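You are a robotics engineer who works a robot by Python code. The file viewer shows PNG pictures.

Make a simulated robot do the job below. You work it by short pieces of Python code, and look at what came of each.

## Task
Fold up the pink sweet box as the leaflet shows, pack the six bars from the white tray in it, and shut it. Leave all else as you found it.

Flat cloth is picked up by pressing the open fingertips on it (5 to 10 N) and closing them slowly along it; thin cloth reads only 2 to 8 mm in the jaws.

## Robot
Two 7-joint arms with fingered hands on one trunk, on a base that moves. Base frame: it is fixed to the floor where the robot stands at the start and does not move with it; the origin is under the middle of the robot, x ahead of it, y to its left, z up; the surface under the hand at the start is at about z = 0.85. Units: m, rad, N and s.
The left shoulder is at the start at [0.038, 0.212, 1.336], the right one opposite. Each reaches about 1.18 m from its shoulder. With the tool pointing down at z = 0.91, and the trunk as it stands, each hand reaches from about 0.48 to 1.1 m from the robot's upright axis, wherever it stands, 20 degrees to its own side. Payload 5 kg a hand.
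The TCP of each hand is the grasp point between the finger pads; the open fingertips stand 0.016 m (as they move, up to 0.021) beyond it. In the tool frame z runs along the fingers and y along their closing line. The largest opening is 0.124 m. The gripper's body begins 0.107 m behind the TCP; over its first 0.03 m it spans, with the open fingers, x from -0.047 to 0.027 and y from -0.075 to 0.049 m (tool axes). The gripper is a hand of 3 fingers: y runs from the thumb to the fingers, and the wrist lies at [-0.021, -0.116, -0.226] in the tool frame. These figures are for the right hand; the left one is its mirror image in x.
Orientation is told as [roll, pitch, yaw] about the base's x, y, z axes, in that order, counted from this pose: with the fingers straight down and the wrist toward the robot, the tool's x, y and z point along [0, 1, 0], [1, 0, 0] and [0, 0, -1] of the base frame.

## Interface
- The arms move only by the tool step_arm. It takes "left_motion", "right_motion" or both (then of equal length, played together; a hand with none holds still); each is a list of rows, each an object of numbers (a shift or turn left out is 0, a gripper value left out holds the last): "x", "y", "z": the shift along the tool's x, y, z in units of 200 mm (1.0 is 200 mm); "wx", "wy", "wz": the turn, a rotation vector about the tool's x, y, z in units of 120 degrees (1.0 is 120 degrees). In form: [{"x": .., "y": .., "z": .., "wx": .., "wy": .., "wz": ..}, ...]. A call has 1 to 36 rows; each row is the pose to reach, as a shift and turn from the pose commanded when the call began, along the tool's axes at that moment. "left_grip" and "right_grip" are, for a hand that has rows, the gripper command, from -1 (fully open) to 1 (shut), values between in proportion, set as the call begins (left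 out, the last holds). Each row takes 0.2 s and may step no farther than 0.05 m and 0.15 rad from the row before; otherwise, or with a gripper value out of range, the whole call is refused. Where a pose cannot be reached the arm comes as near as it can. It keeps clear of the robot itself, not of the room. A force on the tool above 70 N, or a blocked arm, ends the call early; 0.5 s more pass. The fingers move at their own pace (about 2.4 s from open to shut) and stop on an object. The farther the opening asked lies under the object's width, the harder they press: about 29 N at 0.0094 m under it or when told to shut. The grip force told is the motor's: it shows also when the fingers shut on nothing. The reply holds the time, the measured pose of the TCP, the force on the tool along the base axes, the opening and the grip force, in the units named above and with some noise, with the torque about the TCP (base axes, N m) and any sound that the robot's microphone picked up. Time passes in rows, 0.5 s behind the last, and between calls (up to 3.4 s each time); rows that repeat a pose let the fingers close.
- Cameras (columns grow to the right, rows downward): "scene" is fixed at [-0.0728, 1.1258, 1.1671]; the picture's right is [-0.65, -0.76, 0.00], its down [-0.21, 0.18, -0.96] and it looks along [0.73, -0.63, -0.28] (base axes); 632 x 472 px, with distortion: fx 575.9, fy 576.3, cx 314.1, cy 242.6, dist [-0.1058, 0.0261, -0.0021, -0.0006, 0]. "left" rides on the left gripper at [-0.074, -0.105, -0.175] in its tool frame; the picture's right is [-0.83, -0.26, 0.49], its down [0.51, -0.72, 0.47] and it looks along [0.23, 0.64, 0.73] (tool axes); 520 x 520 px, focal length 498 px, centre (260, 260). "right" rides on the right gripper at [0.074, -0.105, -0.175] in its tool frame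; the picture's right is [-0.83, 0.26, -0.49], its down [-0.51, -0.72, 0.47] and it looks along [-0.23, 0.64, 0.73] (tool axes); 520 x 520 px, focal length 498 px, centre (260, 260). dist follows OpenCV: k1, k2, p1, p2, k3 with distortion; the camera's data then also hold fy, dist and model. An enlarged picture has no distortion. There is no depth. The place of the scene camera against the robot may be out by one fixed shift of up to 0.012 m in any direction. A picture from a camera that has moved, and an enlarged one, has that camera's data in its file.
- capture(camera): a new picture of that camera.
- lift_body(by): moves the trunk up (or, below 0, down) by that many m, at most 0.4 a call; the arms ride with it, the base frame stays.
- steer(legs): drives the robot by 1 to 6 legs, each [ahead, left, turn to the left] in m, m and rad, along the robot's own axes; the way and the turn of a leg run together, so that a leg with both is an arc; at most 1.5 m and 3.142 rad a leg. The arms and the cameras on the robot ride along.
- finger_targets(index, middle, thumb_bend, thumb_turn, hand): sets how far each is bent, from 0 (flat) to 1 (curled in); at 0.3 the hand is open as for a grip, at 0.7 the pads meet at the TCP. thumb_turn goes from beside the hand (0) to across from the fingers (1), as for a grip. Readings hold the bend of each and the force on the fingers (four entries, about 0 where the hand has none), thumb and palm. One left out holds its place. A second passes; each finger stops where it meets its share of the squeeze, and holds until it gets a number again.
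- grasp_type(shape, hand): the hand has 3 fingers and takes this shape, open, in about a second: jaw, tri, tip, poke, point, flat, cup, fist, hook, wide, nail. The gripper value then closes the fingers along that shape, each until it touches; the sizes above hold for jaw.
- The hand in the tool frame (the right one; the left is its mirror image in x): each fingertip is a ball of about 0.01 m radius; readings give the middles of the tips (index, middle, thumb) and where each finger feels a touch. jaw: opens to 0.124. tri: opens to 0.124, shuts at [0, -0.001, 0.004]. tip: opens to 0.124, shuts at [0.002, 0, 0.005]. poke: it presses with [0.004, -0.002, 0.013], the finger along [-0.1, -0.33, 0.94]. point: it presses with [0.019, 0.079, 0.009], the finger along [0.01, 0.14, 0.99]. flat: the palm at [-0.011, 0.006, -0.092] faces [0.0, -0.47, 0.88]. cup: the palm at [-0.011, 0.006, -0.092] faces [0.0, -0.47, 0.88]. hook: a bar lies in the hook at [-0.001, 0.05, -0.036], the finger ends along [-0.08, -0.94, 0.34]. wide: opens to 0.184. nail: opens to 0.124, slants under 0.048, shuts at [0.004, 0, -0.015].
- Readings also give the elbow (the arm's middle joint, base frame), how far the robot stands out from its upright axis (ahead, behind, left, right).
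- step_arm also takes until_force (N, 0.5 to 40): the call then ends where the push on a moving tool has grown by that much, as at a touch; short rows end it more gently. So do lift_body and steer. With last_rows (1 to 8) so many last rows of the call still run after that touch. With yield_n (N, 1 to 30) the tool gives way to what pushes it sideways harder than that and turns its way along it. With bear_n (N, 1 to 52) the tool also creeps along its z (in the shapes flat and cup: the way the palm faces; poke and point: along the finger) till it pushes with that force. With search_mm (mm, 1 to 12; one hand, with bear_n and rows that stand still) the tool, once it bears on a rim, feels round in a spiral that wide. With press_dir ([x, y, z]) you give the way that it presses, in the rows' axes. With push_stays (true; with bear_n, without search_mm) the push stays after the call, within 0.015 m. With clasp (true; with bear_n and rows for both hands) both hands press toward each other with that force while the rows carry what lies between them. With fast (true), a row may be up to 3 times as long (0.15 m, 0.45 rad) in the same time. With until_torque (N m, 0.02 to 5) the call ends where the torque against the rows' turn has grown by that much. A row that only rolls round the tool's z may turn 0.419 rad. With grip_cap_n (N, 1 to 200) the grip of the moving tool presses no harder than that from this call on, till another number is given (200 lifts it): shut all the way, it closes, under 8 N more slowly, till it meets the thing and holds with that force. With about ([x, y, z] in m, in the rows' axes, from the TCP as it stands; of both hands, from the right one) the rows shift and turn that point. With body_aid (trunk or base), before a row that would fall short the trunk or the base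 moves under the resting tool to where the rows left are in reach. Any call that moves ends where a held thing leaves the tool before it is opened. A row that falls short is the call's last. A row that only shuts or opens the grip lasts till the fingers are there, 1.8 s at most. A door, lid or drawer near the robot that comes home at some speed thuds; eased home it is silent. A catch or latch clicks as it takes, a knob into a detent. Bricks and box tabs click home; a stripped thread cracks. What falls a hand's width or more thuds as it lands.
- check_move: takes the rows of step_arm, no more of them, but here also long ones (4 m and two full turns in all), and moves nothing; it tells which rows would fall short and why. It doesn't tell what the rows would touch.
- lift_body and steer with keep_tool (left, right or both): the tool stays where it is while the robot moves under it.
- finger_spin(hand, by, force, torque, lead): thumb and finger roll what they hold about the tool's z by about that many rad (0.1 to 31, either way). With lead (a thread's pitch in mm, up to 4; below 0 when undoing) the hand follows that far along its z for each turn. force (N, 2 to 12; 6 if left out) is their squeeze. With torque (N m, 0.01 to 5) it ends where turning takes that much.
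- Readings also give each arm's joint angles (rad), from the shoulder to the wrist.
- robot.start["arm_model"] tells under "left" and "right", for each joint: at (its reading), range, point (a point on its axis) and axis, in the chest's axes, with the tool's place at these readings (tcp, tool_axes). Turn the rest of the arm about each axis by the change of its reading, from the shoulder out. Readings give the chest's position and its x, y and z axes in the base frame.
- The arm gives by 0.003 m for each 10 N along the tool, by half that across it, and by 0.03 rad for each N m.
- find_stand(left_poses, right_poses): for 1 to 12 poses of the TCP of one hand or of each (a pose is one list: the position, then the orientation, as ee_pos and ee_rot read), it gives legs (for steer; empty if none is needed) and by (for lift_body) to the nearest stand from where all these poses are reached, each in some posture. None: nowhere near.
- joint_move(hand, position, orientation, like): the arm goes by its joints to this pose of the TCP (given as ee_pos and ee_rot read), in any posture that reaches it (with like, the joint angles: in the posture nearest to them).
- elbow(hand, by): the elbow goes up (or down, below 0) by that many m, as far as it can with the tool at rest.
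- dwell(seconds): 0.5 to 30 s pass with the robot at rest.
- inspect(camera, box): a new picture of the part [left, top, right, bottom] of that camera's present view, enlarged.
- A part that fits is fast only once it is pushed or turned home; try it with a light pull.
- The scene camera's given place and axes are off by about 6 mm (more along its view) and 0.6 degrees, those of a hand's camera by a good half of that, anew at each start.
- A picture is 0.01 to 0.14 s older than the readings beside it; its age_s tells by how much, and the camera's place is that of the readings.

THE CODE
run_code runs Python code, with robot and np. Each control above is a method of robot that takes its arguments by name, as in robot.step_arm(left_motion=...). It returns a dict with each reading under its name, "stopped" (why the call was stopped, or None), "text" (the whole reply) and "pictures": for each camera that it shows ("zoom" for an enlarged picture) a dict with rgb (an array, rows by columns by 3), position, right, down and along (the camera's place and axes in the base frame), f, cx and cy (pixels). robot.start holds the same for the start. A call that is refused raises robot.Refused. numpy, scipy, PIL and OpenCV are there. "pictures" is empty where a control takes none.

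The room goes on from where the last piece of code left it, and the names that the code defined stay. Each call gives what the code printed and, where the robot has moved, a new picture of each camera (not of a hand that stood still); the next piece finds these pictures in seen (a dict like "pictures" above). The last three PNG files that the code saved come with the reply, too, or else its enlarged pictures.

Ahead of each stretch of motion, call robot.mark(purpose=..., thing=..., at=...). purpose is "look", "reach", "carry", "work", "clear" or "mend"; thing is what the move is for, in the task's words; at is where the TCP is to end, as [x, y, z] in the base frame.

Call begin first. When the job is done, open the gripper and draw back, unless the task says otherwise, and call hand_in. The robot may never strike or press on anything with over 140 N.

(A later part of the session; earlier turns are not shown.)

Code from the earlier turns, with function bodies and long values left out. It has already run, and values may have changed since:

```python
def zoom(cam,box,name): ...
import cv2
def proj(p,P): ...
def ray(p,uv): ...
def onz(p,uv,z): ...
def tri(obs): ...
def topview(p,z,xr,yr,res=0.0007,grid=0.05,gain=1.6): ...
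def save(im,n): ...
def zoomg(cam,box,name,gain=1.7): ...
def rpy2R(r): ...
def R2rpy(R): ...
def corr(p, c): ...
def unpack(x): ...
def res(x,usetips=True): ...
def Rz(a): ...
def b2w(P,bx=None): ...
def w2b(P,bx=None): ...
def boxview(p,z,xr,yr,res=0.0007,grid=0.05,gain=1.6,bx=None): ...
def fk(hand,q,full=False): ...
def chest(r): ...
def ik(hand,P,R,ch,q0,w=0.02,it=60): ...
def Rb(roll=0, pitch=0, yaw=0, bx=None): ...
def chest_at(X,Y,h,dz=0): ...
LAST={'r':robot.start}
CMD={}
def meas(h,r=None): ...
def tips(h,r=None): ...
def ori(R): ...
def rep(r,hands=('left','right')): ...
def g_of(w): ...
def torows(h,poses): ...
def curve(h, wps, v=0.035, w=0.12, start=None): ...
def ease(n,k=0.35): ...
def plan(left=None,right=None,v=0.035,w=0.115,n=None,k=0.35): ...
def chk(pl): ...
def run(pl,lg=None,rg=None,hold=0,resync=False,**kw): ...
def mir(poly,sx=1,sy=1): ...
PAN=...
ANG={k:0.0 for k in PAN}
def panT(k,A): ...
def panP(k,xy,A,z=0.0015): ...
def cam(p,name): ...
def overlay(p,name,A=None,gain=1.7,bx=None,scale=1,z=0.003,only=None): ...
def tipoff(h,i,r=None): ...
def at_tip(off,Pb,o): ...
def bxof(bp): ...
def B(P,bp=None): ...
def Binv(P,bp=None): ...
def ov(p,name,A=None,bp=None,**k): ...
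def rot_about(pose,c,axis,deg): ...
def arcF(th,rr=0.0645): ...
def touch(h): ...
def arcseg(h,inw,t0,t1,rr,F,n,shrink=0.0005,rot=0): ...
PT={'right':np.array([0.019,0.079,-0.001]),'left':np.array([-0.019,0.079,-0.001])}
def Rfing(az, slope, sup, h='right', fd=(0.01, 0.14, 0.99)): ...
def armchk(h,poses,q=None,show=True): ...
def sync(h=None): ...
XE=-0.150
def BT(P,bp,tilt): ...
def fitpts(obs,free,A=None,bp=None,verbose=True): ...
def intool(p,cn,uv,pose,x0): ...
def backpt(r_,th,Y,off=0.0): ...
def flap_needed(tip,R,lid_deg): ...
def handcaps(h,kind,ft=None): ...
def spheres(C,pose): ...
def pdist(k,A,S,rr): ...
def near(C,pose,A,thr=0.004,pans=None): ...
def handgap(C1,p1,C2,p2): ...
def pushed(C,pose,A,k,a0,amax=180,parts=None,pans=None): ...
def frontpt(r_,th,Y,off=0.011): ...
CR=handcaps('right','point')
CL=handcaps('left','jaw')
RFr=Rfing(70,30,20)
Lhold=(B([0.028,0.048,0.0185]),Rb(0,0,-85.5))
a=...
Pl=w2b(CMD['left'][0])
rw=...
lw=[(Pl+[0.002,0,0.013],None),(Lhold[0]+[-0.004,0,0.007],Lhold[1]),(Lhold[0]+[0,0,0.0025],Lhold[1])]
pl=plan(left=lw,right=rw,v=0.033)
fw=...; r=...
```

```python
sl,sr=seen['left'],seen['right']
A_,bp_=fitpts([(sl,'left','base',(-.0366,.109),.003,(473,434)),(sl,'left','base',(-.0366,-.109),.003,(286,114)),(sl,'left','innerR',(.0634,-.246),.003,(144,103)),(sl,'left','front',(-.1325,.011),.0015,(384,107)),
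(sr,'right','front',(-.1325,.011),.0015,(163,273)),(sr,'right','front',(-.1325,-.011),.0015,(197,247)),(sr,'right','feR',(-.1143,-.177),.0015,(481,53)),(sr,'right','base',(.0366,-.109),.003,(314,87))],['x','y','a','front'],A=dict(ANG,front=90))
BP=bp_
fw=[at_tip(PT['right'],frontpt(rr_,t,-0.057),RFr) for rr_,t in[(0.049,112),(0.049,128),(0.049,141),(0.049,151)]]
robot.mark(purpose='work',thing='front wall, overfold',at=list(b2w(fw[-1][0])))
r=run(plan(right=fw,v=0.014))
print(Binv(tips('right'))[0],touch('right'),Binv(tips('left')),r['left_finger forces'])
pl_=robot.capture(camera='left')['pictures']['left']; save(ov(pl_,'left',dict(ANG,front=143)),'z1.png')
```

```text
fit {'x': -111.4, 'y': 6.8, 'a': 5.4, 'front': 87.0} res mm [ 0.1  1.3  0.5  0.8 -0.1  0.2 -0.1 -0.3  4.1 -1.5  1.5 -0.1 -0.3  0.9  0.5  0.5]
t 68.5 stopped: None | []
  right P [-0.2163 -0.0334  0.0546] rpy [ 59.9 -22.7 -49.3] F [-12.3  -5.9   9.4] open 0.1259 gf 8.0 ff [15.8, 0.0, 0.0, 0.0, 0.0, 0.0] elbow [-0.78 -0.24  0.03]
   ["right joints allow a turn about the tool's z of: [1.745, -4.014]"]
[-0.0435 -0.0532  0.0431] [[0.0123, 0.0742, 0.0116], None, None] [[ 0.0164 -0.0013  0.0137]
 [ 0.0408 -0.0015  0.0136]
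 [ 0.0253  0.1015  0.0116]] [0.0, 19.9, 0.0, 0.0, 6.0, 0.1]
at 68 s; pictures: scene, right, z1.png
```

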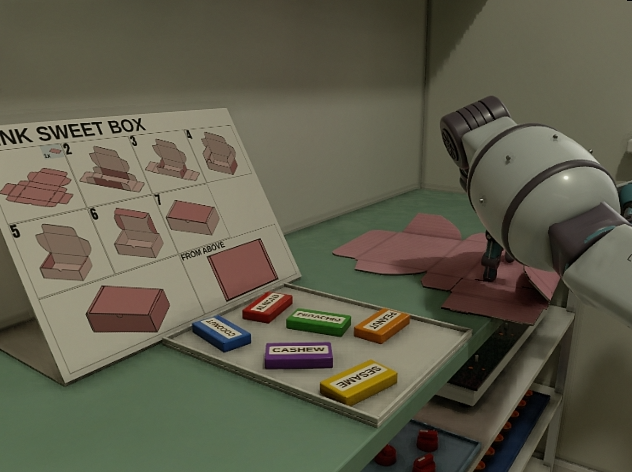

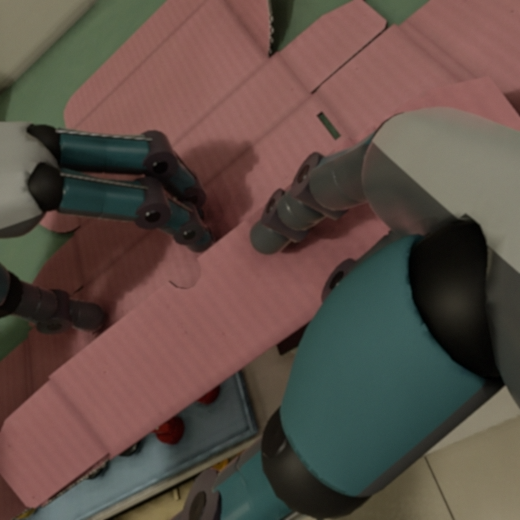

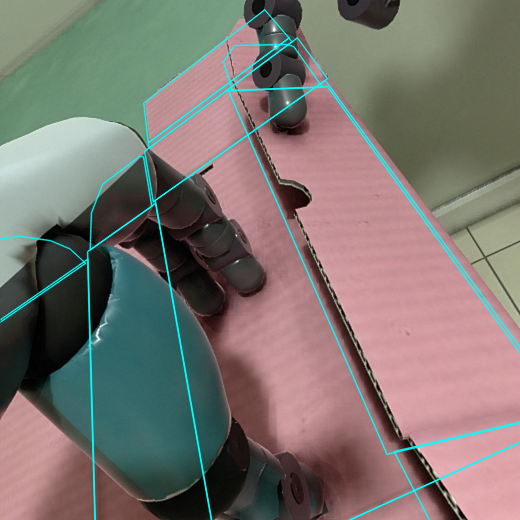

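```python
fw=[at_tip(PT['right'],frontpt(rr_,t,Y),RFr) for rr_,t,Y in[(0.05,128,-0.057),(0.053,105,-0.057),(0.062,85,-0.06),(0.09,78,-0.075)]]
robot.mark(purpose='clear',thing='front wall',at=list(b2w(fw[-1][0])))
r=run(plan(right=fw,v=0.02))
print(Binv(tips('right'))[0],touch('right'))
pl_=robot.capture(camera='left')['pictures']['left']; save(ov(pl_,'left',dict(ANG,front=83)),'z1.png')
```

```text
t 70.5 stopped: None | []
  right P [-0.2765 -0.0565  0.1009] rpy [ 60.5 -20.7 -47.8] F [-0.5 -0.4  1.1] open 0.136 gf 0.0 ff [0.0, 0.0, 0.0, 0.1, 0.0, 0.0] elbow [-0.83 -0.27  0.05]
   ["right joints allow a turn about the tool's z of: [1.745, -4.189]"]
[-0.0978 -0.0761  0.0877] None
at 71 s; pictures: scene, right, z1.png
```

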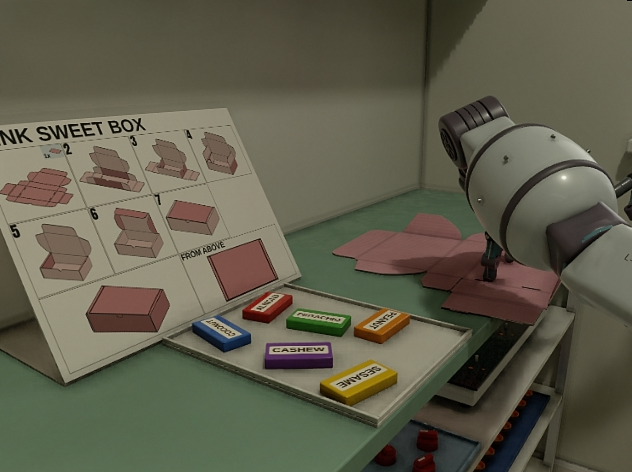

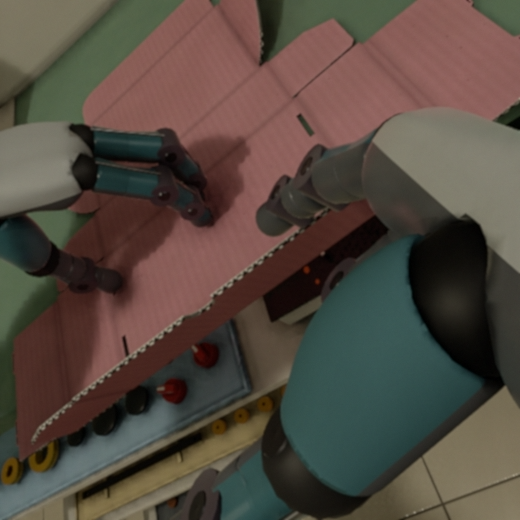

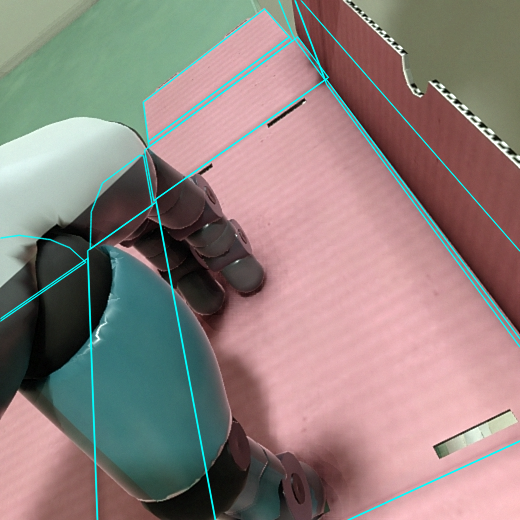

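```python
sr=seen['right']
A_,bp_=fitpts([(pl_,'left','base',(-.0366,.109),.003,(474,434)),(pl_,'left','base',(-.0366,-.109),.003,(286,114)),(pl_,'left','innerR',(.0634,-.246),.003,(144,103)),(pl_,'left','front',(-.1325,.011),.003,(428,83)),(pl_,'left','front',(-.1325,-.011),.003,(401,54)),
(sr,'right','front',(-.1325,.011),.0015,(184,317)),(sr,'right','front',(-.1325,-.011),.0015,(214,295)),(sr,'right','feL',(-.1143,.177),.0015,(33,440)),(sr,'right','base',(.0366,-.109),.003,(305,125))],['x','y','a','front','feL'],A=dict(ANG,front=75))
z=zoomg('left',[330,0,520,190],'z1.png',2.2)
```

```text
fit {'x': -112.6, 'y': 6.2, 'a': 5.8, 'front': 70.2, 'feL': 0.2} res mm [ 0.1  0.   0.1 -0.3 -1.3 -1.  -0.1 -0.4 -0.1  0.9  0.9 -0.2 -1.   0.9  0.4 -0.1 -0.4  0.3]
at 71 s; pictures: z1.png
```

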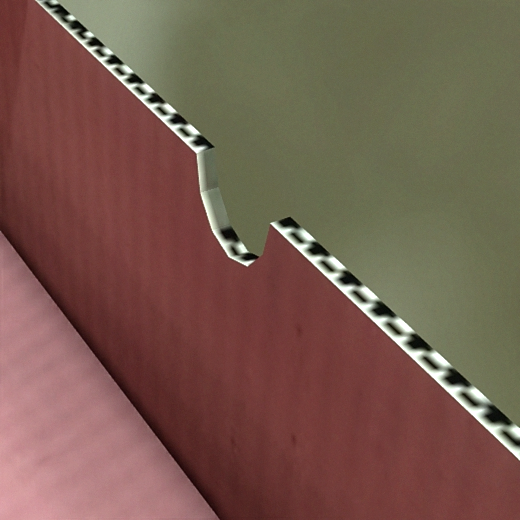

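```python
BP=bp_; ANG.update(front=70.2); ya=BP[2]
CL=handcaps('left','jaw')
Lhold=(B([-0.007,0.048,0.0185]),Rb(0,-5,-90+ya))
F1=Rfing(90+ya,25,60)
ins=[at_tip(PT['right'],B([0.177,Y,z]),F1) for Y,z in[(-0.165,0.0145),(-0.135,0.0135),(-0.115,0.0135),(-0.10,0.0145),(-0.082,0.017)]]
arc=[at_tip(PT['right'],backpt(r_,t,-0.08,0.011),Rfing(az+ya,sl_,su)) for r_,t,az,sl_,su in[(0.106,24,90,25,57),(0.10,40,90,26,50),(0.09,56,92,27,42),(0.075,72,95,29,33),(0.058,86,97,31,26),(0.049,100,97,32,22),(0.048,120,97,32,20),(0.048,135,97,32,20)]]
a=0
for p in ins+arc:
    A=dict(ANG); a=pushed(CR,p,A,'back',a,parts=['index'],pans=['back','lid']); A['back']=a
    l=0
    while l>-80 and min(pdist('lid',dict(A,lid=l),*v) for v in spheres(CL,Lhold).values())<0: l-=2
    A['lid']=l
    print(a,l,near(CR,p,A),handgap(CR,p,CL,Lhold),near(CL,Lhold,A,pans=['back','front','dustL','tuck','beL']))
armchk('right',(ins+arc)[::3]);
```

```text
0 0 [] (0.138, 'thumb-palm') ['thumb-table 4']
0 0 ['index-dustR -0'] (0.113, 'thumb-palm') ['thumb-table 4']
0 0 ['index-dustR -10'] (0.097, 'thumb-palm') ['thumb-table 4']
0 0 ['index-lid 2', 'index-dustR -9'] (0.087, 'thumb-palm') ['thumb-table 4']
0 0 ['index-dustR 4'] (0.076, 'thumb-palm') ['thumb-table 4']
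0 0 [] (0.067, 'thumb-palm') ['thumb-table 4']
0 0 [] (0.053, 'thumb-palm') ['thumb-table 4']
0 0 [] (0.049, 'thumb-palm') ['thumb-table 4']
0 0 [] (0.059, 'thumb-palm') ['thumb-table 4']
0 0 [] (0.071, 'thumb-index') ['thumb-table 4']
0 0 [] (0.077, 'index-middle') ['thumb-table 4']
0 0 [] (0.066, 'index-middle') ['thumb-table 4']
0 0 [] (0.061, 'index-middle') ['thumb-table 4']
right [ 0.023 -0.132  0.071] err 0.000 0.000 marg 0.64 [ 0.86  0.68 -0.46  1.45  1.43 -1.37  1.33] elbow [-0.45 -0.42  0.18] wrist [-0.02 -0.33  0.23]
right [ 0.017 -0.067  0.071] err 0.000 0.000 marg 0.78 [ 0.92  0.71 -0.66  1.52  1.46 -1.23  1.46] elbow [-0.43 -0.43  0.2 ] wrist [-0.02 -0.26  0.23]
right [-0.018 -0.054  0.104] err 0.000 0.000 marg 0.82 [ 0.9   0.8  -0.69  1.69  1.47 -1.11  1.41] elbow [-0.46 -0.46  0.22] wrist [-0.07 -0.25  0.26]
right [-0.097 -0.083  0.078] err 0.000 0.000 marg 0.71 [ 0.69  0.9  -0.59  1.81  1.58 -0.97  0.83] elbow [-0.53 -0.49  0.21] wrist [-0.13 -0.29  0.22]
right [-0.138 -0.092  0.056] err 0.000 0.000 marg 0.65 [ 0.54  0.93 -0.51  1.87  1.59 -0.91  0.68] elbow [-0.57 -0.5   0.2 ] wrist [-0.18 -0.3   0.19]
at 71 s; pictures: none, as the robot has not moved
```

```python
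def pushed(C,pose,A,k,a0,amax=150,parts=None,pans=None):
    sp=spheres(C,pose); S=np.vstack([sp[n][0] for n in(parts or sp)]); rr=np.concatenate([sp[n][1] for n in(parts or sp)])
    for a in range(int(amax),int(a0),-1):
        if min(pdist(q,dict(A,**{k:a}),S,rr) for q in(pans or[k]))<0: return a+1
    return a0
for p in ins[2:]+arc:
    A=dict(ANG); a=pushed(CR,p,A,'back',0,parts=['index'],pans=['back','lid'] if p[0][0]>-0.07 else ['back']); A['back']=a
    l=30
    while l>-80 and (l>0 or min(pdist('lid',dict(A,lid=ll),*v) for v in spheres(CL,Lhold).values() for ll in(l,l-10,l-20))<0): l-=3
    A['lid']=l
    print(a,l,near(CR,p,A),near(CL,Lhold,A,pans=['back','front','dustL','tuck','beL']))
```

```text
0 0 ['index-dustR -10'] ['thumb-table 4']
15 0 ['index-lid 1', 'index-dustR 2'] ['thumb-table 4']
22 0 ['index-lid 1', 'index-dustR 1', 'middle-dustR -0'] ['thumb-table 4']
32 0 ['index-lid 0', 'index-dustR 0', 'middle-dustR -0'] ['thumb-table 4']
48 0 ['index-lid 1', 'index-dustR 2', 'middle-dustR -1'] ['thumb-table 4']
62 0 ['index-lid 1', 'index-dustR 1', 'middle-dustR 0'] ['thumb-table 4']
0 0 [] ['thumb-table 4']
87 0 ['index-back 0', 'index-lid 0', 'index-dustR 1'] ['thumb-table 4']
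101 0 ['index-back 0'] ['thumb-table 4', 'wrist-dustL 1', 'wrist-tuck 1']
121 -30 ['index-back 0'] ['thumb-table 4', 'wrist-dustL 3', 'wrist-tuck 3']
136 -51 ['index-back 0'] ['thumb-table 4']
at 71 s; pictures: none, as the robot has not moved
```

```python
sync(); Pl=w2b(CMD['left'][0])
ins=[at_tip(PT['right'],B([0.174,Y,z]),F1) for Y,z in[(-0.168,0.016),(-0.135,0.0138),(-0.115,0.0138),(-0.10,0.015),(-0.083,0.018)]]
rw=[at_tip(PT['right'],B([-0.01,-0.13,0.105]),Rfing(80,28,32)),at_tip(PT['right'],B([0.13,-0.19,0.07]),Rfing(92,26,52)),at_tip(PT['right'],B([0.172,-0.185,0.028]),F1),ins[0]]
lw=[(Pl+[-0.002,0,0.012],None),(Lhold[0]+[0.004,0,0.009],Lhold[1]),(Lhold[0]+[0,0,0.003],Lhold[1])]
pl=plan(left=lw,right=rw,v=0.033)
bad=[near(CR,(w2b(p[0]),p[1]),ANG) for p in pl['right']]; print(bad)
if not any(bad[:-1]):
    robot.mark(purpose='reach',thing='lid and back wall, finger underneath',at=list(pl['right'][-1][0]))
    r=run(pl,lg=0.088)
    if not r['stopped']:
        r=run({'left':[CMD['left']]*4},bear_n=28,push_stays=True)
        print(Binv(tips('left')),Binv(tips('right')),w2b(r['right_elbow']),touch('right'))
```

```text
[[], [], [], [], [], [], [], [], [], [], []]
t 73.9 stopped: None | []
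  left P [-0.1241  0.054   0.0188] rpy [  0.2  -4.3 -84.2] F [ 2.  -0.6  7.5] open 0.0876 gf 0.1 ff [4.9, 0.0, 0.1, 0.0, 2.3, 0.0] elbow [-0.43  0.46  0.1 ]
  right P [ 0.0206 -0.1324  0.0712] rpy [ 69.1  29.2 -30.7] F [-0.6  0.5 -0.2] open 0.136 gf 0.0 ff [0.0, 0.0, 0.1, 0.0, 0.0, 0.0] elbow [-0.45 -0.33  0.11]
   ["left joints allow a turn about the tool's z of: [2.967, -2.793]", "right joints allow a turn about the tool's z of: [1.571, -2.443]"]
t 75.0 stopped: None | []
  left P [-0.1251  0.0532  0.0183] rpy [ -0.3  -4.2 -84.2] F [ 0.4  1.9 28.5] open 0.0865 gf 0.1 ff [15.6, 0.1, 0.0, 0.0, 13.1, 0.0] elbow [-0.44  0.46  0.1 ]
   ["left joints allow a turn about the tool's z of: [2.967, -2.793]"]
[[-0.0157 -0.0047  0.0131]
 [ 0.0083 -0.0051  0.0152]
 [-0.0071  0.1028  0.0146]] [[ 0.172  -0.1648  0.0154]
 [ 0.1082 -0.219   0.0936]
 [ 0.0861 -0.1306  0.1342]] [-0.4471 -0.3263  0.1137] None
at 75 s; pictures: scene, right, left
```

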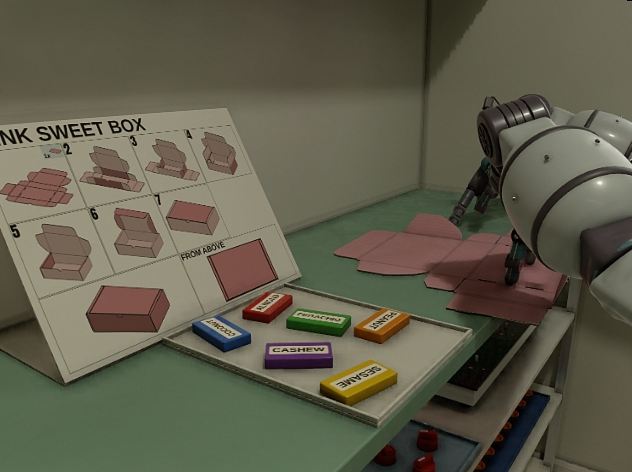

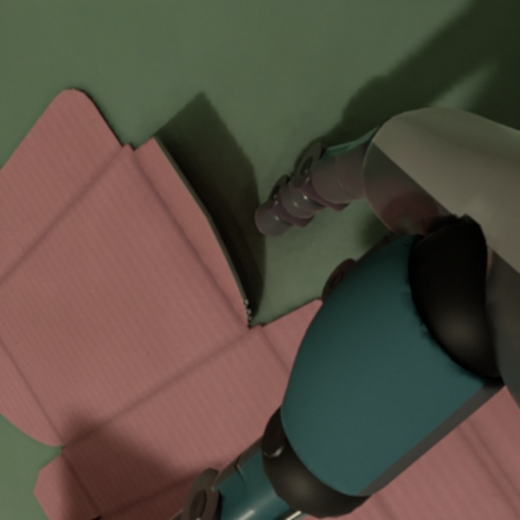

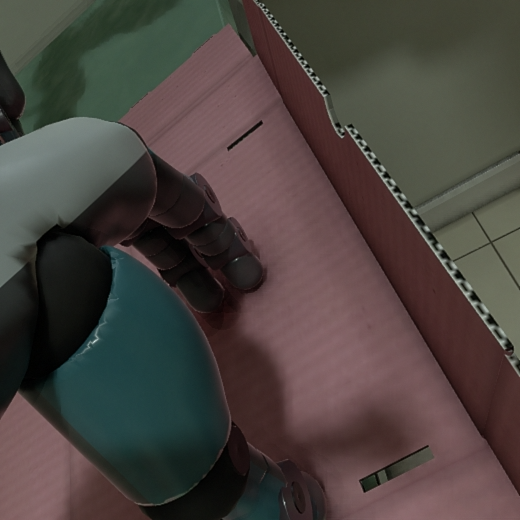

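```python
sync('right')
ins=[at_tip(PT['right'],B([0.174,Y,z]),F1) for Y,z in[(-0.14,0.0135),(-0.115,0.0135),(-0.10,0.015),(-0.083,0.018)]]
robot.mark(purpose='work',thing='lid and back wall, finger underneath',at=list(b2w(ins[-1][0])))
r=run(plan(right=ins,v=0.008,k=0),until_force=6)
print(Binv(tips('right'))[0],touch('right'),Binv(tips('left')),r['left_finger forces'])
s1=zoomg('scene',[320,160,560,320],'z1.png')
```

```text
t 78.0 stopped: stopped in row 9 (right hand): the force on the tool changed by as much as was asked; the commanded pose now lies on the row's line, as far along as the tool got | []
  right P [ 0.0159 -0.0835  0.0737] rpy [ 68.7  27.3 -32.8] F [ 0.1 -3.8  0.6] open 0.138 gf 1.7 ff [3.5, 0.0, 0.1, 0.0, 0.0, 0.0] elbow [-0.45 -0.31  0.1 ]
   ["right joints allow a turn about the tool's z of: [1.745, -2.618]", "stopped in row 9 (right hand): the force on the tool changed by as much as was asked; the commanded pose now lies on the row's line, as far along as the tool got"]
[ 0.1746 -0.1191  0.0161] [[0.0216, 0.0756, 0.0058], None, None] [[-0.0156 -0.0062  0.0144]
 [ 0.0088 -0.0053  0.016 ]
 [-0.0071  0.1033  0.016 ]] [15.7, 0.1, 0.1, 0.0, 11.6, 0.0]
at 78 s; pictures: scene, right, z1.png
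```

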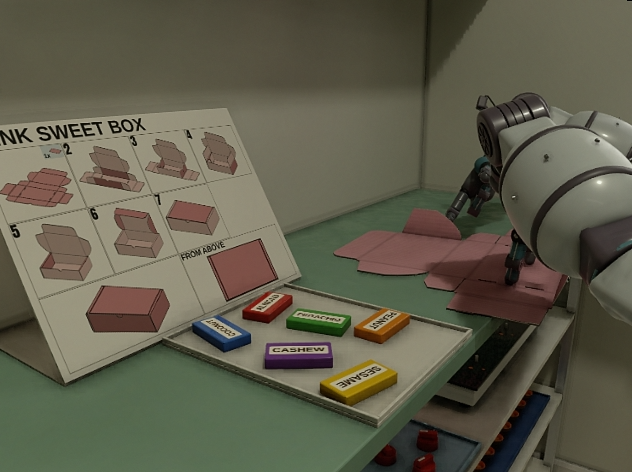

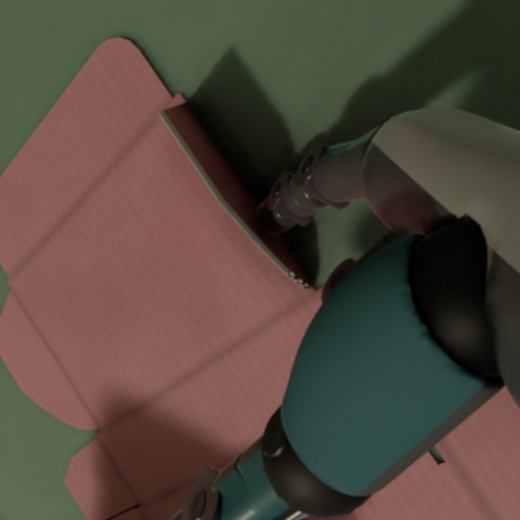

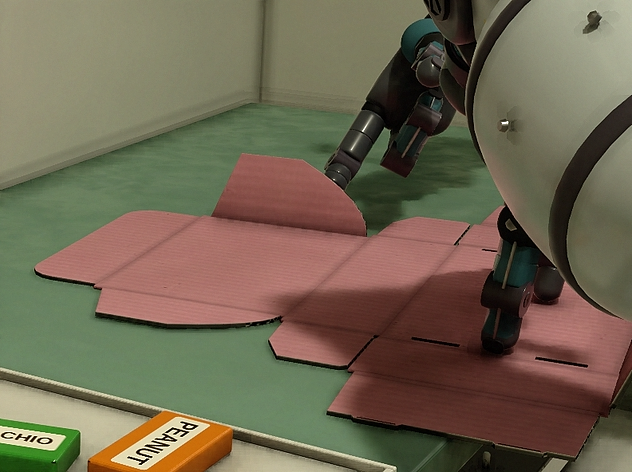

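```python
sync(); Pl=w2b(CMD['left'][0])
oT=Rb(0,-9,-90+ya-2); IX_L=np.array([-0.0075,0.053,0.0052])
pT=B([-0.060,-0.004,0.0])
lw=[(Pl+[-0.002,0,0.014],None),at_tip(IX_L,pT+[0.006,0,0.022],oT),at_tip(IX_L,pT+[0,0,0.0155],oT)]
rw=[at_tip(PT['right'],B([0.172,-0.15,0.0155]),F1)]
robot.mark(purpose='mend',thing='pink sweet box blank, tip it over the table edge to raise the lid',at=list(b2w(lw[-1][0])))
r=run(plan(left=lw,right=rw,v=0.016),lg=0.084)
print(Binv(tips('left')),touch('left'))
if not r['stopped']:
    r=run({'left':[CMD['left']]*5},bear_n=8)
    print(tips('left'),touch('left'),r['left_finger forces'])
    s1=zoomg('scene',[320,160,620,340],'z1.png')
    pr=robot.capture(camera='right')['pictures']['right']; save(ov(pr,'right'),'z2.png')
```

```text
t 79.2 stopped: stopped in row 4 (left hand): the held thing left the tool; the commanded pose is now the measured one | []
  left P [-0.1409  0.0509  0.0243] rpy [  0.1  -7.  -84.9] F [ 0.3 -0.1  0.3] open 0.0819 gf 0.1 ff [0.1, 0.1, 0.0, 0.0, 0.1, 0.0] elbow [-0.45  0.47  0.1 ]
  right P [ 0.0194 -0.1015  0.073 ] rpy [ 68.8  29.2 -31.2] F [-0.4  0.4 -1.6] open 0.1367 gf 0.2 ff [0.0, 0.1, 0.1, 0.0, 0.0, 0.0] elbow [-0.45 -0.32  0.11]
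   ["left joints allow a turn about the tool's z of: [3.142, -2.793]", "right joints allow a turn about the tool's z of: [1.745, -2.618]", 'stopped in row 4 (left hand): the held thing left the tool; the commanded pose is now the measured one']
[[-0.032  -0.0033  0.019 ]
 [-0.0076 -0.0038  0.0213]
 [-0.0224  0.1005  0.0206]] None
at 79 s; pictures: scene, right, left
```

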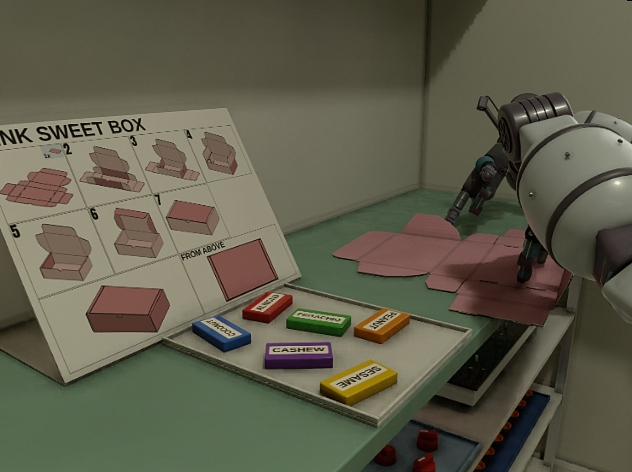

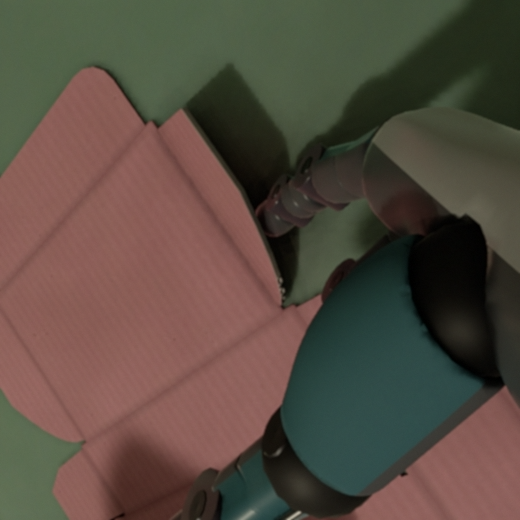

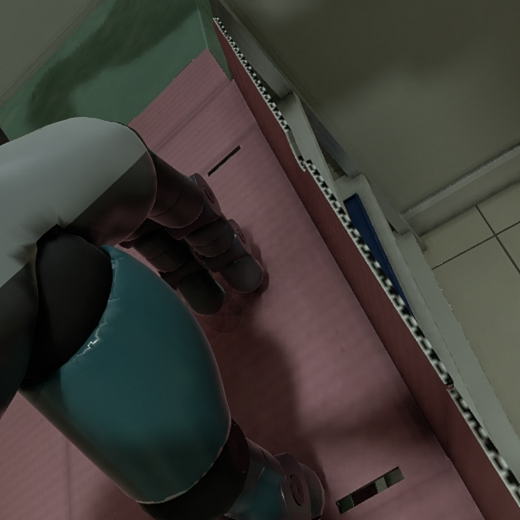

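```python
sync(); IX_L=tipoff('left',0)
lw=[at_tip(IX_L,pT+[0.005,0,0.019],oT),at_tip(IX_L,pT+[0,0,0.0145],oT)]
rw=[at_tip(PT['right'],B([0.172,-0.145,0.0155]),F1)]
r=run(plan(left=lw,right=rw,v=0.012))
print(Binv(tips('left')),touch('left'))
r=run({'left':[CMD['left']]*5},bear_n=8)
print(tips('left'),touch('left'),r['left_finger forces'])
s1=zoomg('scene',[320,160,620,340],'z1.png')
pr=robot.capture(camera='right')['pictures']['right']; save(ov(pr,'right'),'z2.png')
```

```text
t 80.5 stopped: None | []
  left P [-0.1708  0.0489  0.0189] rpy [  0.4  -8.9 -86.6] F [ 1. -0.  0.] open 0.0819 gf 0.1 ff [0.3, 0.1, 0.0, 0.0, 0.1, 0.1] elbow [-0.46  0.48  0.09]
  right P [ 0.0155 -0.1124  0.0707] rpy [ 69.1  28.9 -30.7] F [-0.9  0.2  0.5] open 0.1367 gf 0.0 ff [0.1, 0.1, 0.0, 0.1, 0.0, 0.0] elbow [-0.45 -0.32  0.1 ]
   ["left joints allow a turn about the tool's z of: [3.316, -2.967]", "right joints allow a turn about the tool's z of: [1.745, -2.618]"]
[[-0.0633 -0.0021  0.013 ]
 [-0.039  -0.0033  0.0161]
 [-0.0508  0.1014  0.0156]] [[-0.0131, 0.0553, 0.0145], None, None]
t 82.0 stopped: None | []
  left P [-0.1711  0.0474  0.0144] rpy [ -0.3  -9.1 -86.4] F [-1.9  0.2  5.2] open 0.0826 gf 0.0 ff [1.4, 4.6, 0.1, 0.0, 0.0, 0.0] elbow [-0.47  0.48  0.09]
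   ["left joints allow a turn about the tool's z of: [3.316, -2.967]"]
[[-0.1757 -0.0048  0.0088]
 [-0.1518 -0.0024  0.0133]
 [-0.1737  0.1005  0.0104]] [[-0.0144, 0.0557, 0.0144], [0.0102, 0.0496, 0.0145], None] [1.4, 4.6, 0.1, 0.0, 0.0, 0.0]
at 82 s; pictures: scene, right, left, z1.png, z2.png
```

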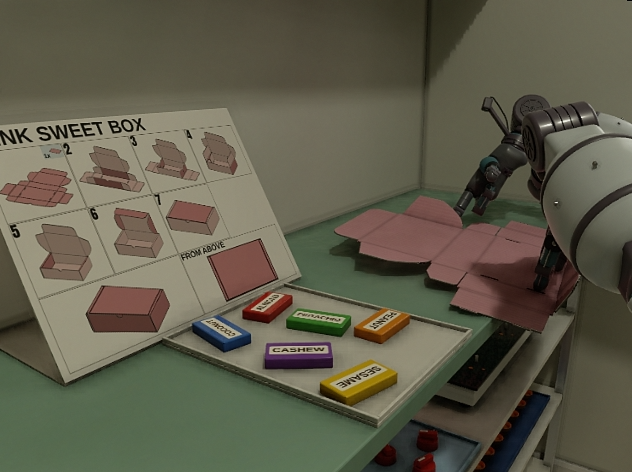

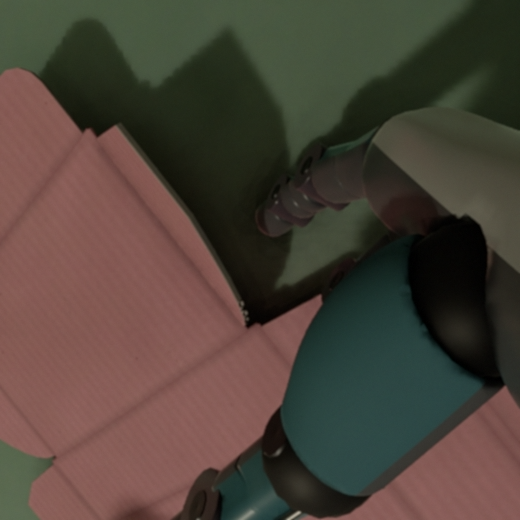

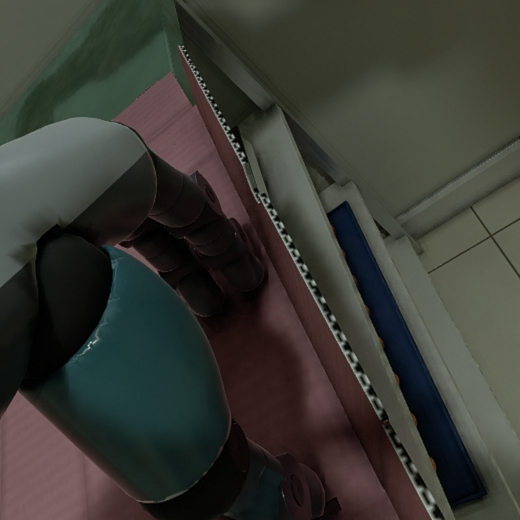

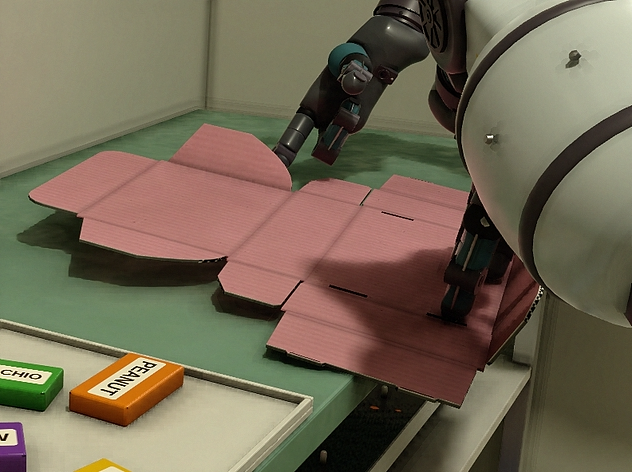

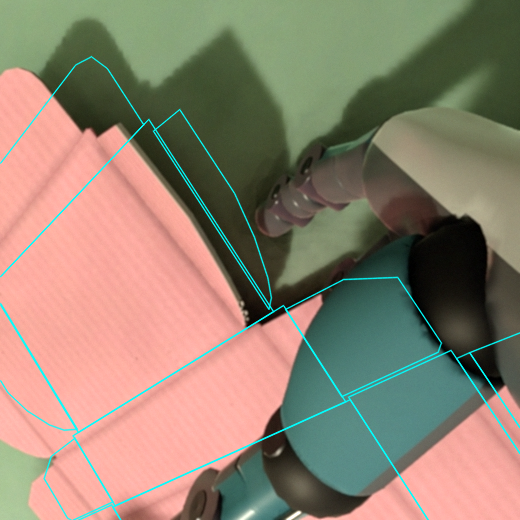

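```python
sr=seen['right']
A_,bp_=fitpts([(s1,'scene','innerL',(.0634,.246),.003,(266,344)),(s1,'scene','innerL',(-.0634,.246),.003,(461,403)),(s1,'scene','dustL',(.2413,.158),.003,(79,237)),(s1,'scene','beL',(.1142,.1766),.003,(222,291)),
(s1,'scene','base',(.0366,.109),.003,(349,290)),(s1,'scene','base',(.0366,-.109),.003,(397,216)),(s1,'scene','dustR',(.2413,-.158),.003,(205,123)),
(sr,'right','dustR',(.2413,-.158),.003,(118,125)),(sr,'right','lid',(.267,-.105),.003,(89,129)),(sr,'right','back',(.1325,-.1128),.003,(258,323))],['x','y','a','tilt','back','dustR'],A=dict(ANG,tilt=9))
print(BT(panP('lid',(0.174,-0.104),A_,0)[0],bp_,A_['tilt']),BT(panP('beR',(0.127,-0.15),A_,0.003)[0],bp_,A_['tilt']))
A2=dict(ANG,back=np.degrees(np.arcsin(BT(panP('lid',(0.174,-0.104),A_,0)[0],bp_,A_['tilt'])[2]/0.105)),dustR=A_['dustR'])
BP=bp_
for Y in(-0.12,-0.10,-0.08,-0.07): print(Y,near(CR,at_tip(PT['right'],B([0.172,Y,0.015]),F1),A2,thr=0.008))
```

```text
fit {'x': -115.5, 'y': 4.0, 'a': 7.9, 'tilt': 7.6, 'back': 0.3, 'dustR': 40.0} res mm [-0.1 -0.6 -0.2 -0.8  0.2  0.3  1.6 -0.8 -1.5  0.1 -1.4 -0.3 -1.5 -0.2  1.2  1.5 -0.3  1.3  1.4  0.3]
[ 0.0691 -0.0751  0.0303] [ 0.0289 -0.1271  0.0273]
-0.12 ['index-table 6']
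-0.1 ['index-lid 3', 'index-dustR 3', 'index-table 6']
-0.08 ['index-lid -8', 'index-dustR -8', 'index-table 6']
-0.07 ['index-lid -12', 'index-dustR -12', 'index-table 6']
at 82 s; pictures: none, as the robot has not moved
```

```python
sync(); ya=BP[2]
robot.mark(purpose='reach',thing='lid and back wall, finger underneath',at=list(b2w(at_tip(PT['right'],B([0.172,-0.092,0.015]),F1)[0])))
r=run(plan(right=[at_tip(PT['right'],B([0.172,-0.091,0.0145]),F1)],v=0.014))
print(Binv(tips('right'))[0],touch('right'))
sync('left'); Pl=w2b(CMD['left'][0])
Lhold=(B([-0.006,0.048,0.0185]),Rb(0,-4,-90+ya))
robot.mark(purpose='reach',thing='pink sweet box, hold the floor panel down',at=list(b2w(Lhold[0])))
r=run(plan(left=[(Pl+[0.002,0,0.012],None),(Lhold[0]+[-0.008,0,0.013],Lhold[1]),(Lhold[0]+[0,0,0.003],Lhold[1])],v=0.015),lg=0.087)
if not r['stopped']:
    r=run({'left':[CMD['left']]*4},bear_n=28,push_stays=True)
    print(Binv(tips('left')),Binv(tips('right'))[0],touch('right'),r['right_finger forces'])
    s1=zoomg('scene',[320,160,620,340],'z1.png')
    pr=robot.capture(camera='right')['pictures']['right']; save(ov(pr,'right',dict(ANG,back=15)),'z2.png')
```

```text
t 83.5 stopped: None | []
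  right P [ 0.0098 -0.0551  0.0722] rpy [ 68.9  28.6 -31.4] F [ 0.5 -1.3 -0.2] open 0.1367 gf 0.1 ff [0.3, 0.0, 0.0, 0.0, 0.0, 0.0] elbow [-0.45 -0.3   0.1 ]
   ["right joints allow a turn about the tool's z of: [1.92, -2.793]"]
[ 0.1711 -0.0927  0.0156] [[0.0219, 0.0643, -0.0189], None, None]
t 84.8 stopped: None | []
  left P [-0.1274  0.0515  0.0216] rpy [ -0.3  -3.9 -82.1] F [-1.6 -1.   4.5] open 0.0853 gf 0.1 ff [0.1, 4.0, 0.0, 0.0, 0.0, 0.1] elbow [-0.44  0.47  0.1 ]
   ["left joints allow a turn about the tool's z of: [3.142, -2.793]"]
t 86.1 stopped: None | []
  left P [-0.1287  0.05    0.0185] rpy [ -0.3  -4.  -82. ] F [-1.4  0.7 28. ] open 0.0857 gf 0.0 ff [8.0, 7.7, 0.1, 0.0, 13.4, 0.1] elbow [-0.44  0.47  0.1 ]
   ["left joints allow a turn about the tool's z of: [3.142, -2.793]"]
[[-0.0148 -0.0055  0.0136]
 [ 0.0097 -0.0039  0.0145]
 [-0.0058  0.1021  0.015 ]] [ 0.1711 -0.0945  0.0135] [[0.0211, 0.0681, -0.0148], None, None] [2.7, 0.0, 0.0, 0.0, 0.0, 0.0]
at 86 s; pictures: scene, right, left, z1.png, z2.png
```

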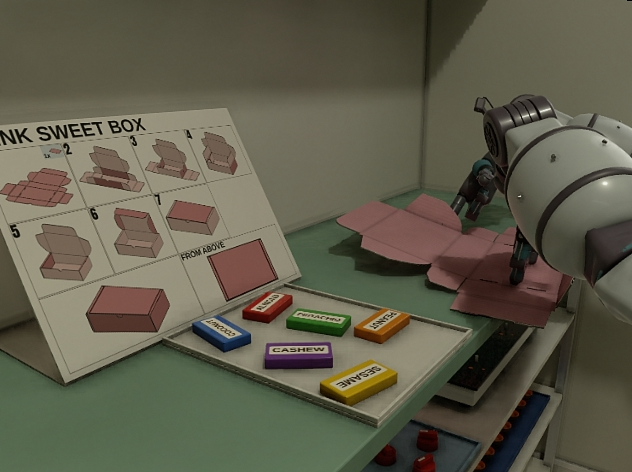

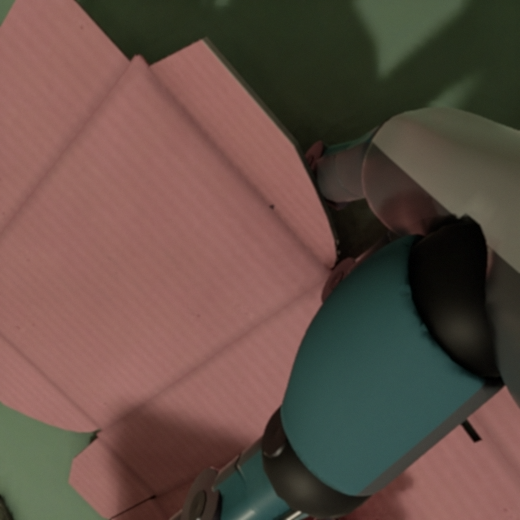

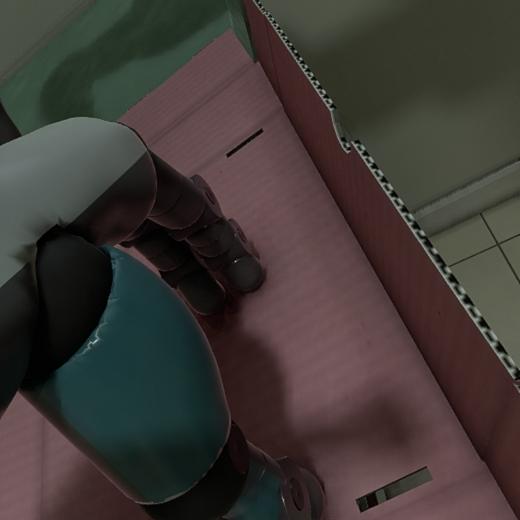

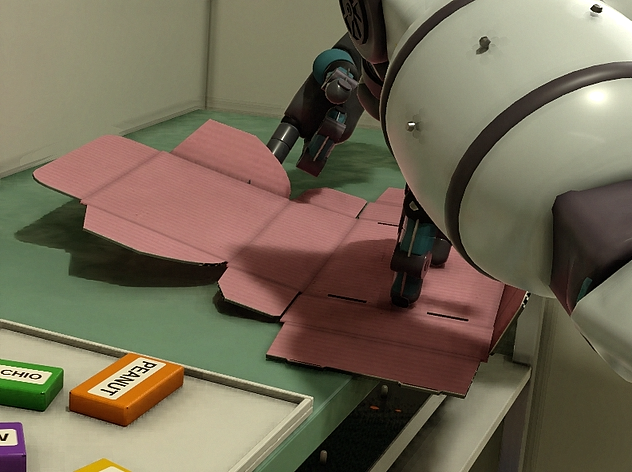

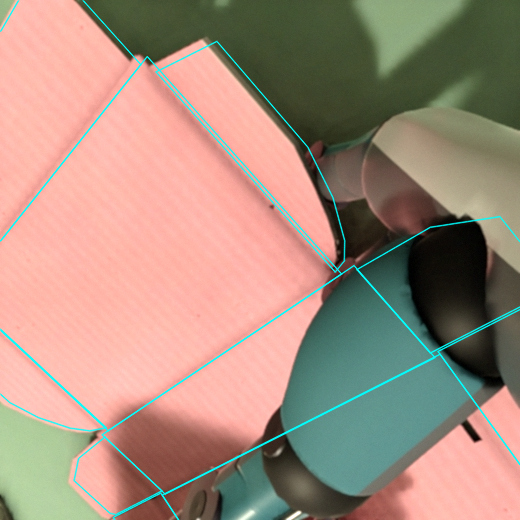

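```python
sync('right')
arc=[at_tip(PT['right'],backpt(r_,t,Y,0.011),Rfing(az+ya-2,sl_,su)) for r_,t,Y,az,sl_,su in[(0.104,24,-0.085,90,25,57),(0.099,40,-0.08,90,26,50),(0.09,56,-0.078,92,27,42),(0.075,72,-0.078,95,29,33),(0.057,87,-0.078,97,31,26),(0.048,100,-0.078,97,32,22)]]
robot.mark(purpose='work',thing='back wall, fold up',at=list(b2w(arc[-1][0])))
r=run(plan(right=arc,v=0.014))
print(Binv(tips('right')),touch('right'),Binv(tips('left')),r['left_finger forces'])
s1=zoomg('scene',[330,60,630,340],'z1.png')
```

```text
t 88.9 stopped: None | []
  right P [-0.1097 -0.0848  0.0695] rpy [54.5 33.1 12.6] F [3.5 0.4 2.8] open 0.139 gf 1.9 ff [3.2, 0.0, 0.0, 0.0, 0.0, 0.1] elbow [-0.57 -0.35  0.07]
   ["right joints allow a turn about the tool's z of: [2.967, -3.142]"]
[[ 0.0739 -0.0796  0.0553]
 [-0.0036 -0.1554  0.0964]
 [-0.0725 -0.0835  0.1009]] [[0.0162, 0.0658, -0.0246], None, None] [[-0.0143 -0.007   0.0139]
 [ 0.011  -0.0042  0.0132]
 [-0.0051  0.1024  0.0141]] [10.6, 0.3, 0.1, 0.0, 15.4, 0.0]
at 89 s; pictures: scene, right, z1.png
```

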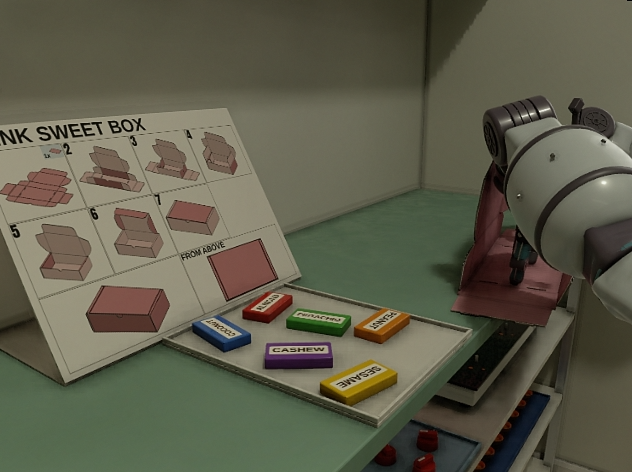

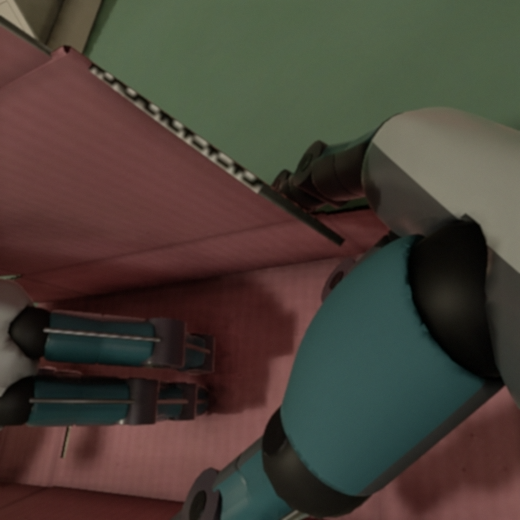

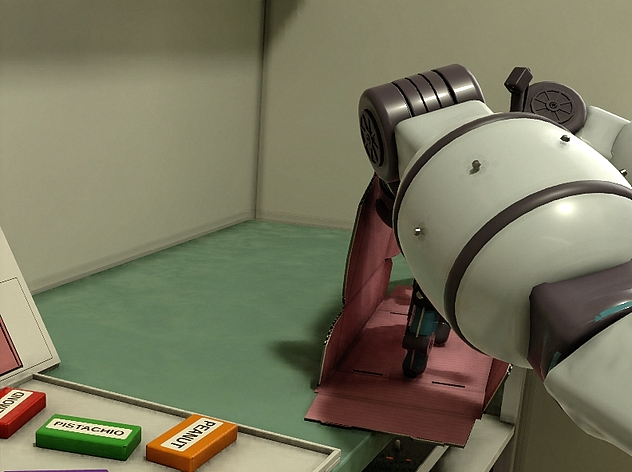

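```python
arc=[at_tip(PT['right'],backpt(r_,t,-0.078,0.011),Rfing(97+ya-2,32,20)) for r_,t in[(0.045,115),(0.045,130),(0.045,143),(0.045,152)]]
robot.mark(purpose='work',thing='back wall, overfold',at=list(b2w(arc[-1][0])))
r=run(plan(right=arc,v=0.007,k=0),until_force=11)
print(Binv(tips('right')),touch('right'),Binv(tips('left')),r['left_finger forces'],r['left_force'])
s1=zoomg('scene',[400,110,620,340],'z1.png',2)
pl_=robot.capture(camera='left')['pictures']['left']; save(ov(pl_,'left',dict(ANG,back=133,lid=-45)),'z2.png')
```

```text
t 91.3 stopped: stopped in row 7 (right hand): the force on the tool changed by as much as was asked; the commanded pose now lies on the row's line, as far along as the tool got | []
  right P [-0.1375 -0.0908  0.0589] rpy [54.5 31.9 14.8] F [6.3 0.2 4.1] open 0.1432 gf 4.0 ff [7.7, 0.1, 0.0, 0.0, 0.0, 0.1] elbow [-0.6  -0.35  0.06]
   ["right joints allow a turn about the tool's z of: [2.618, -3.316]", "stopped in row 7 (right hand): the force on the tool changed by as much as was asked; the commanded pose now lies on the row's line, as far along as the tool got"]
[[ 0.0508 -0.0798  0.0495]
 [-0.0322 -0.1575  0.0856]
 [-0.1025 -0.0869  0.0868]] [[0.0177, 0.0791, 0.0007], None, None] [[-0.0184 -0.0069  0.0132]
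 [ 0.0081 -0.0047  0.0134]
 [-0.0069  0.1017  0.0141]] [12.2, 0.0, 0.1, 0.1, 13.8, 0.1] [-5.7, -1.4, 26.3]
at 91 s; pictures: scene, right, z1.png, z2.png
```

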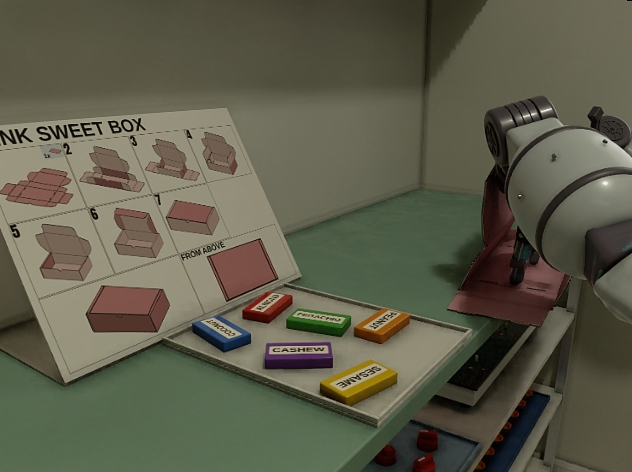

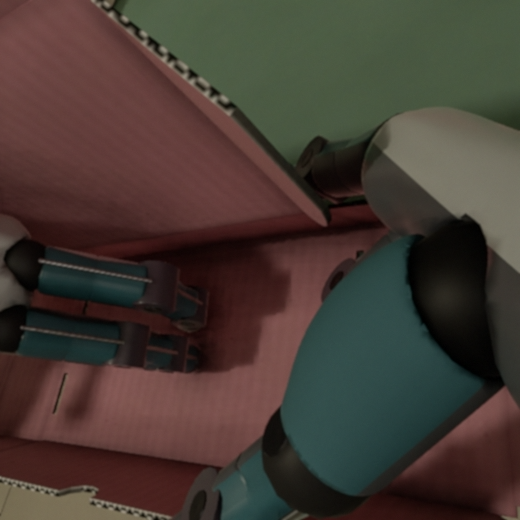

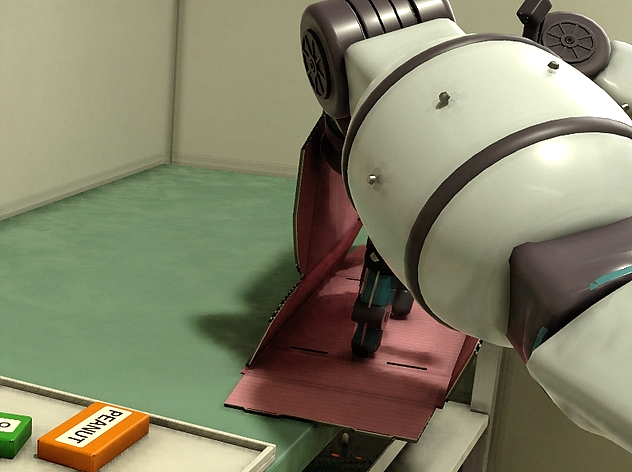

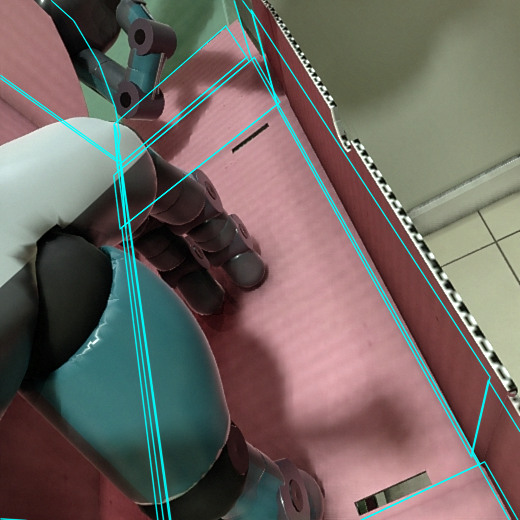

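```python
s2=zoomg('scene',[440,220,560,330],'z1.png',2.2)
A_,bp_=fitpts([(pl_,'left','base',(-.0366,.109),.003,(392,493)),(pl_,'left','base',(-.0366,-.109),.003,(250,138)),(s1,'scene','innerL',(.0634,.246),.003,(224,402)),(s1,'scene','innerL',(-.0634,.246),.003,(418,440)),(s1,'scene','base',(.0366,.109),.003,(309,351)),(pl_,'left','front',(-.1325,.011),.003,(353,142))],['x','y','a','front'])
BP=bp_
save(ov(s2,'scene',dict(ANG,back=123,lid=-35),gain=2.2),'z2.png')
```

```text
fit {'x': -120.1, 'y': 6.5, 'a': 6.5, 'front': 69.2} res mm [ 0.7  0.2  0.  -0.   0.2  0.9 -0.4 -0.1 -0.5 -0.6 -0.3 -1.1]
at 91 s; pictures: z1.png, z2.png
```

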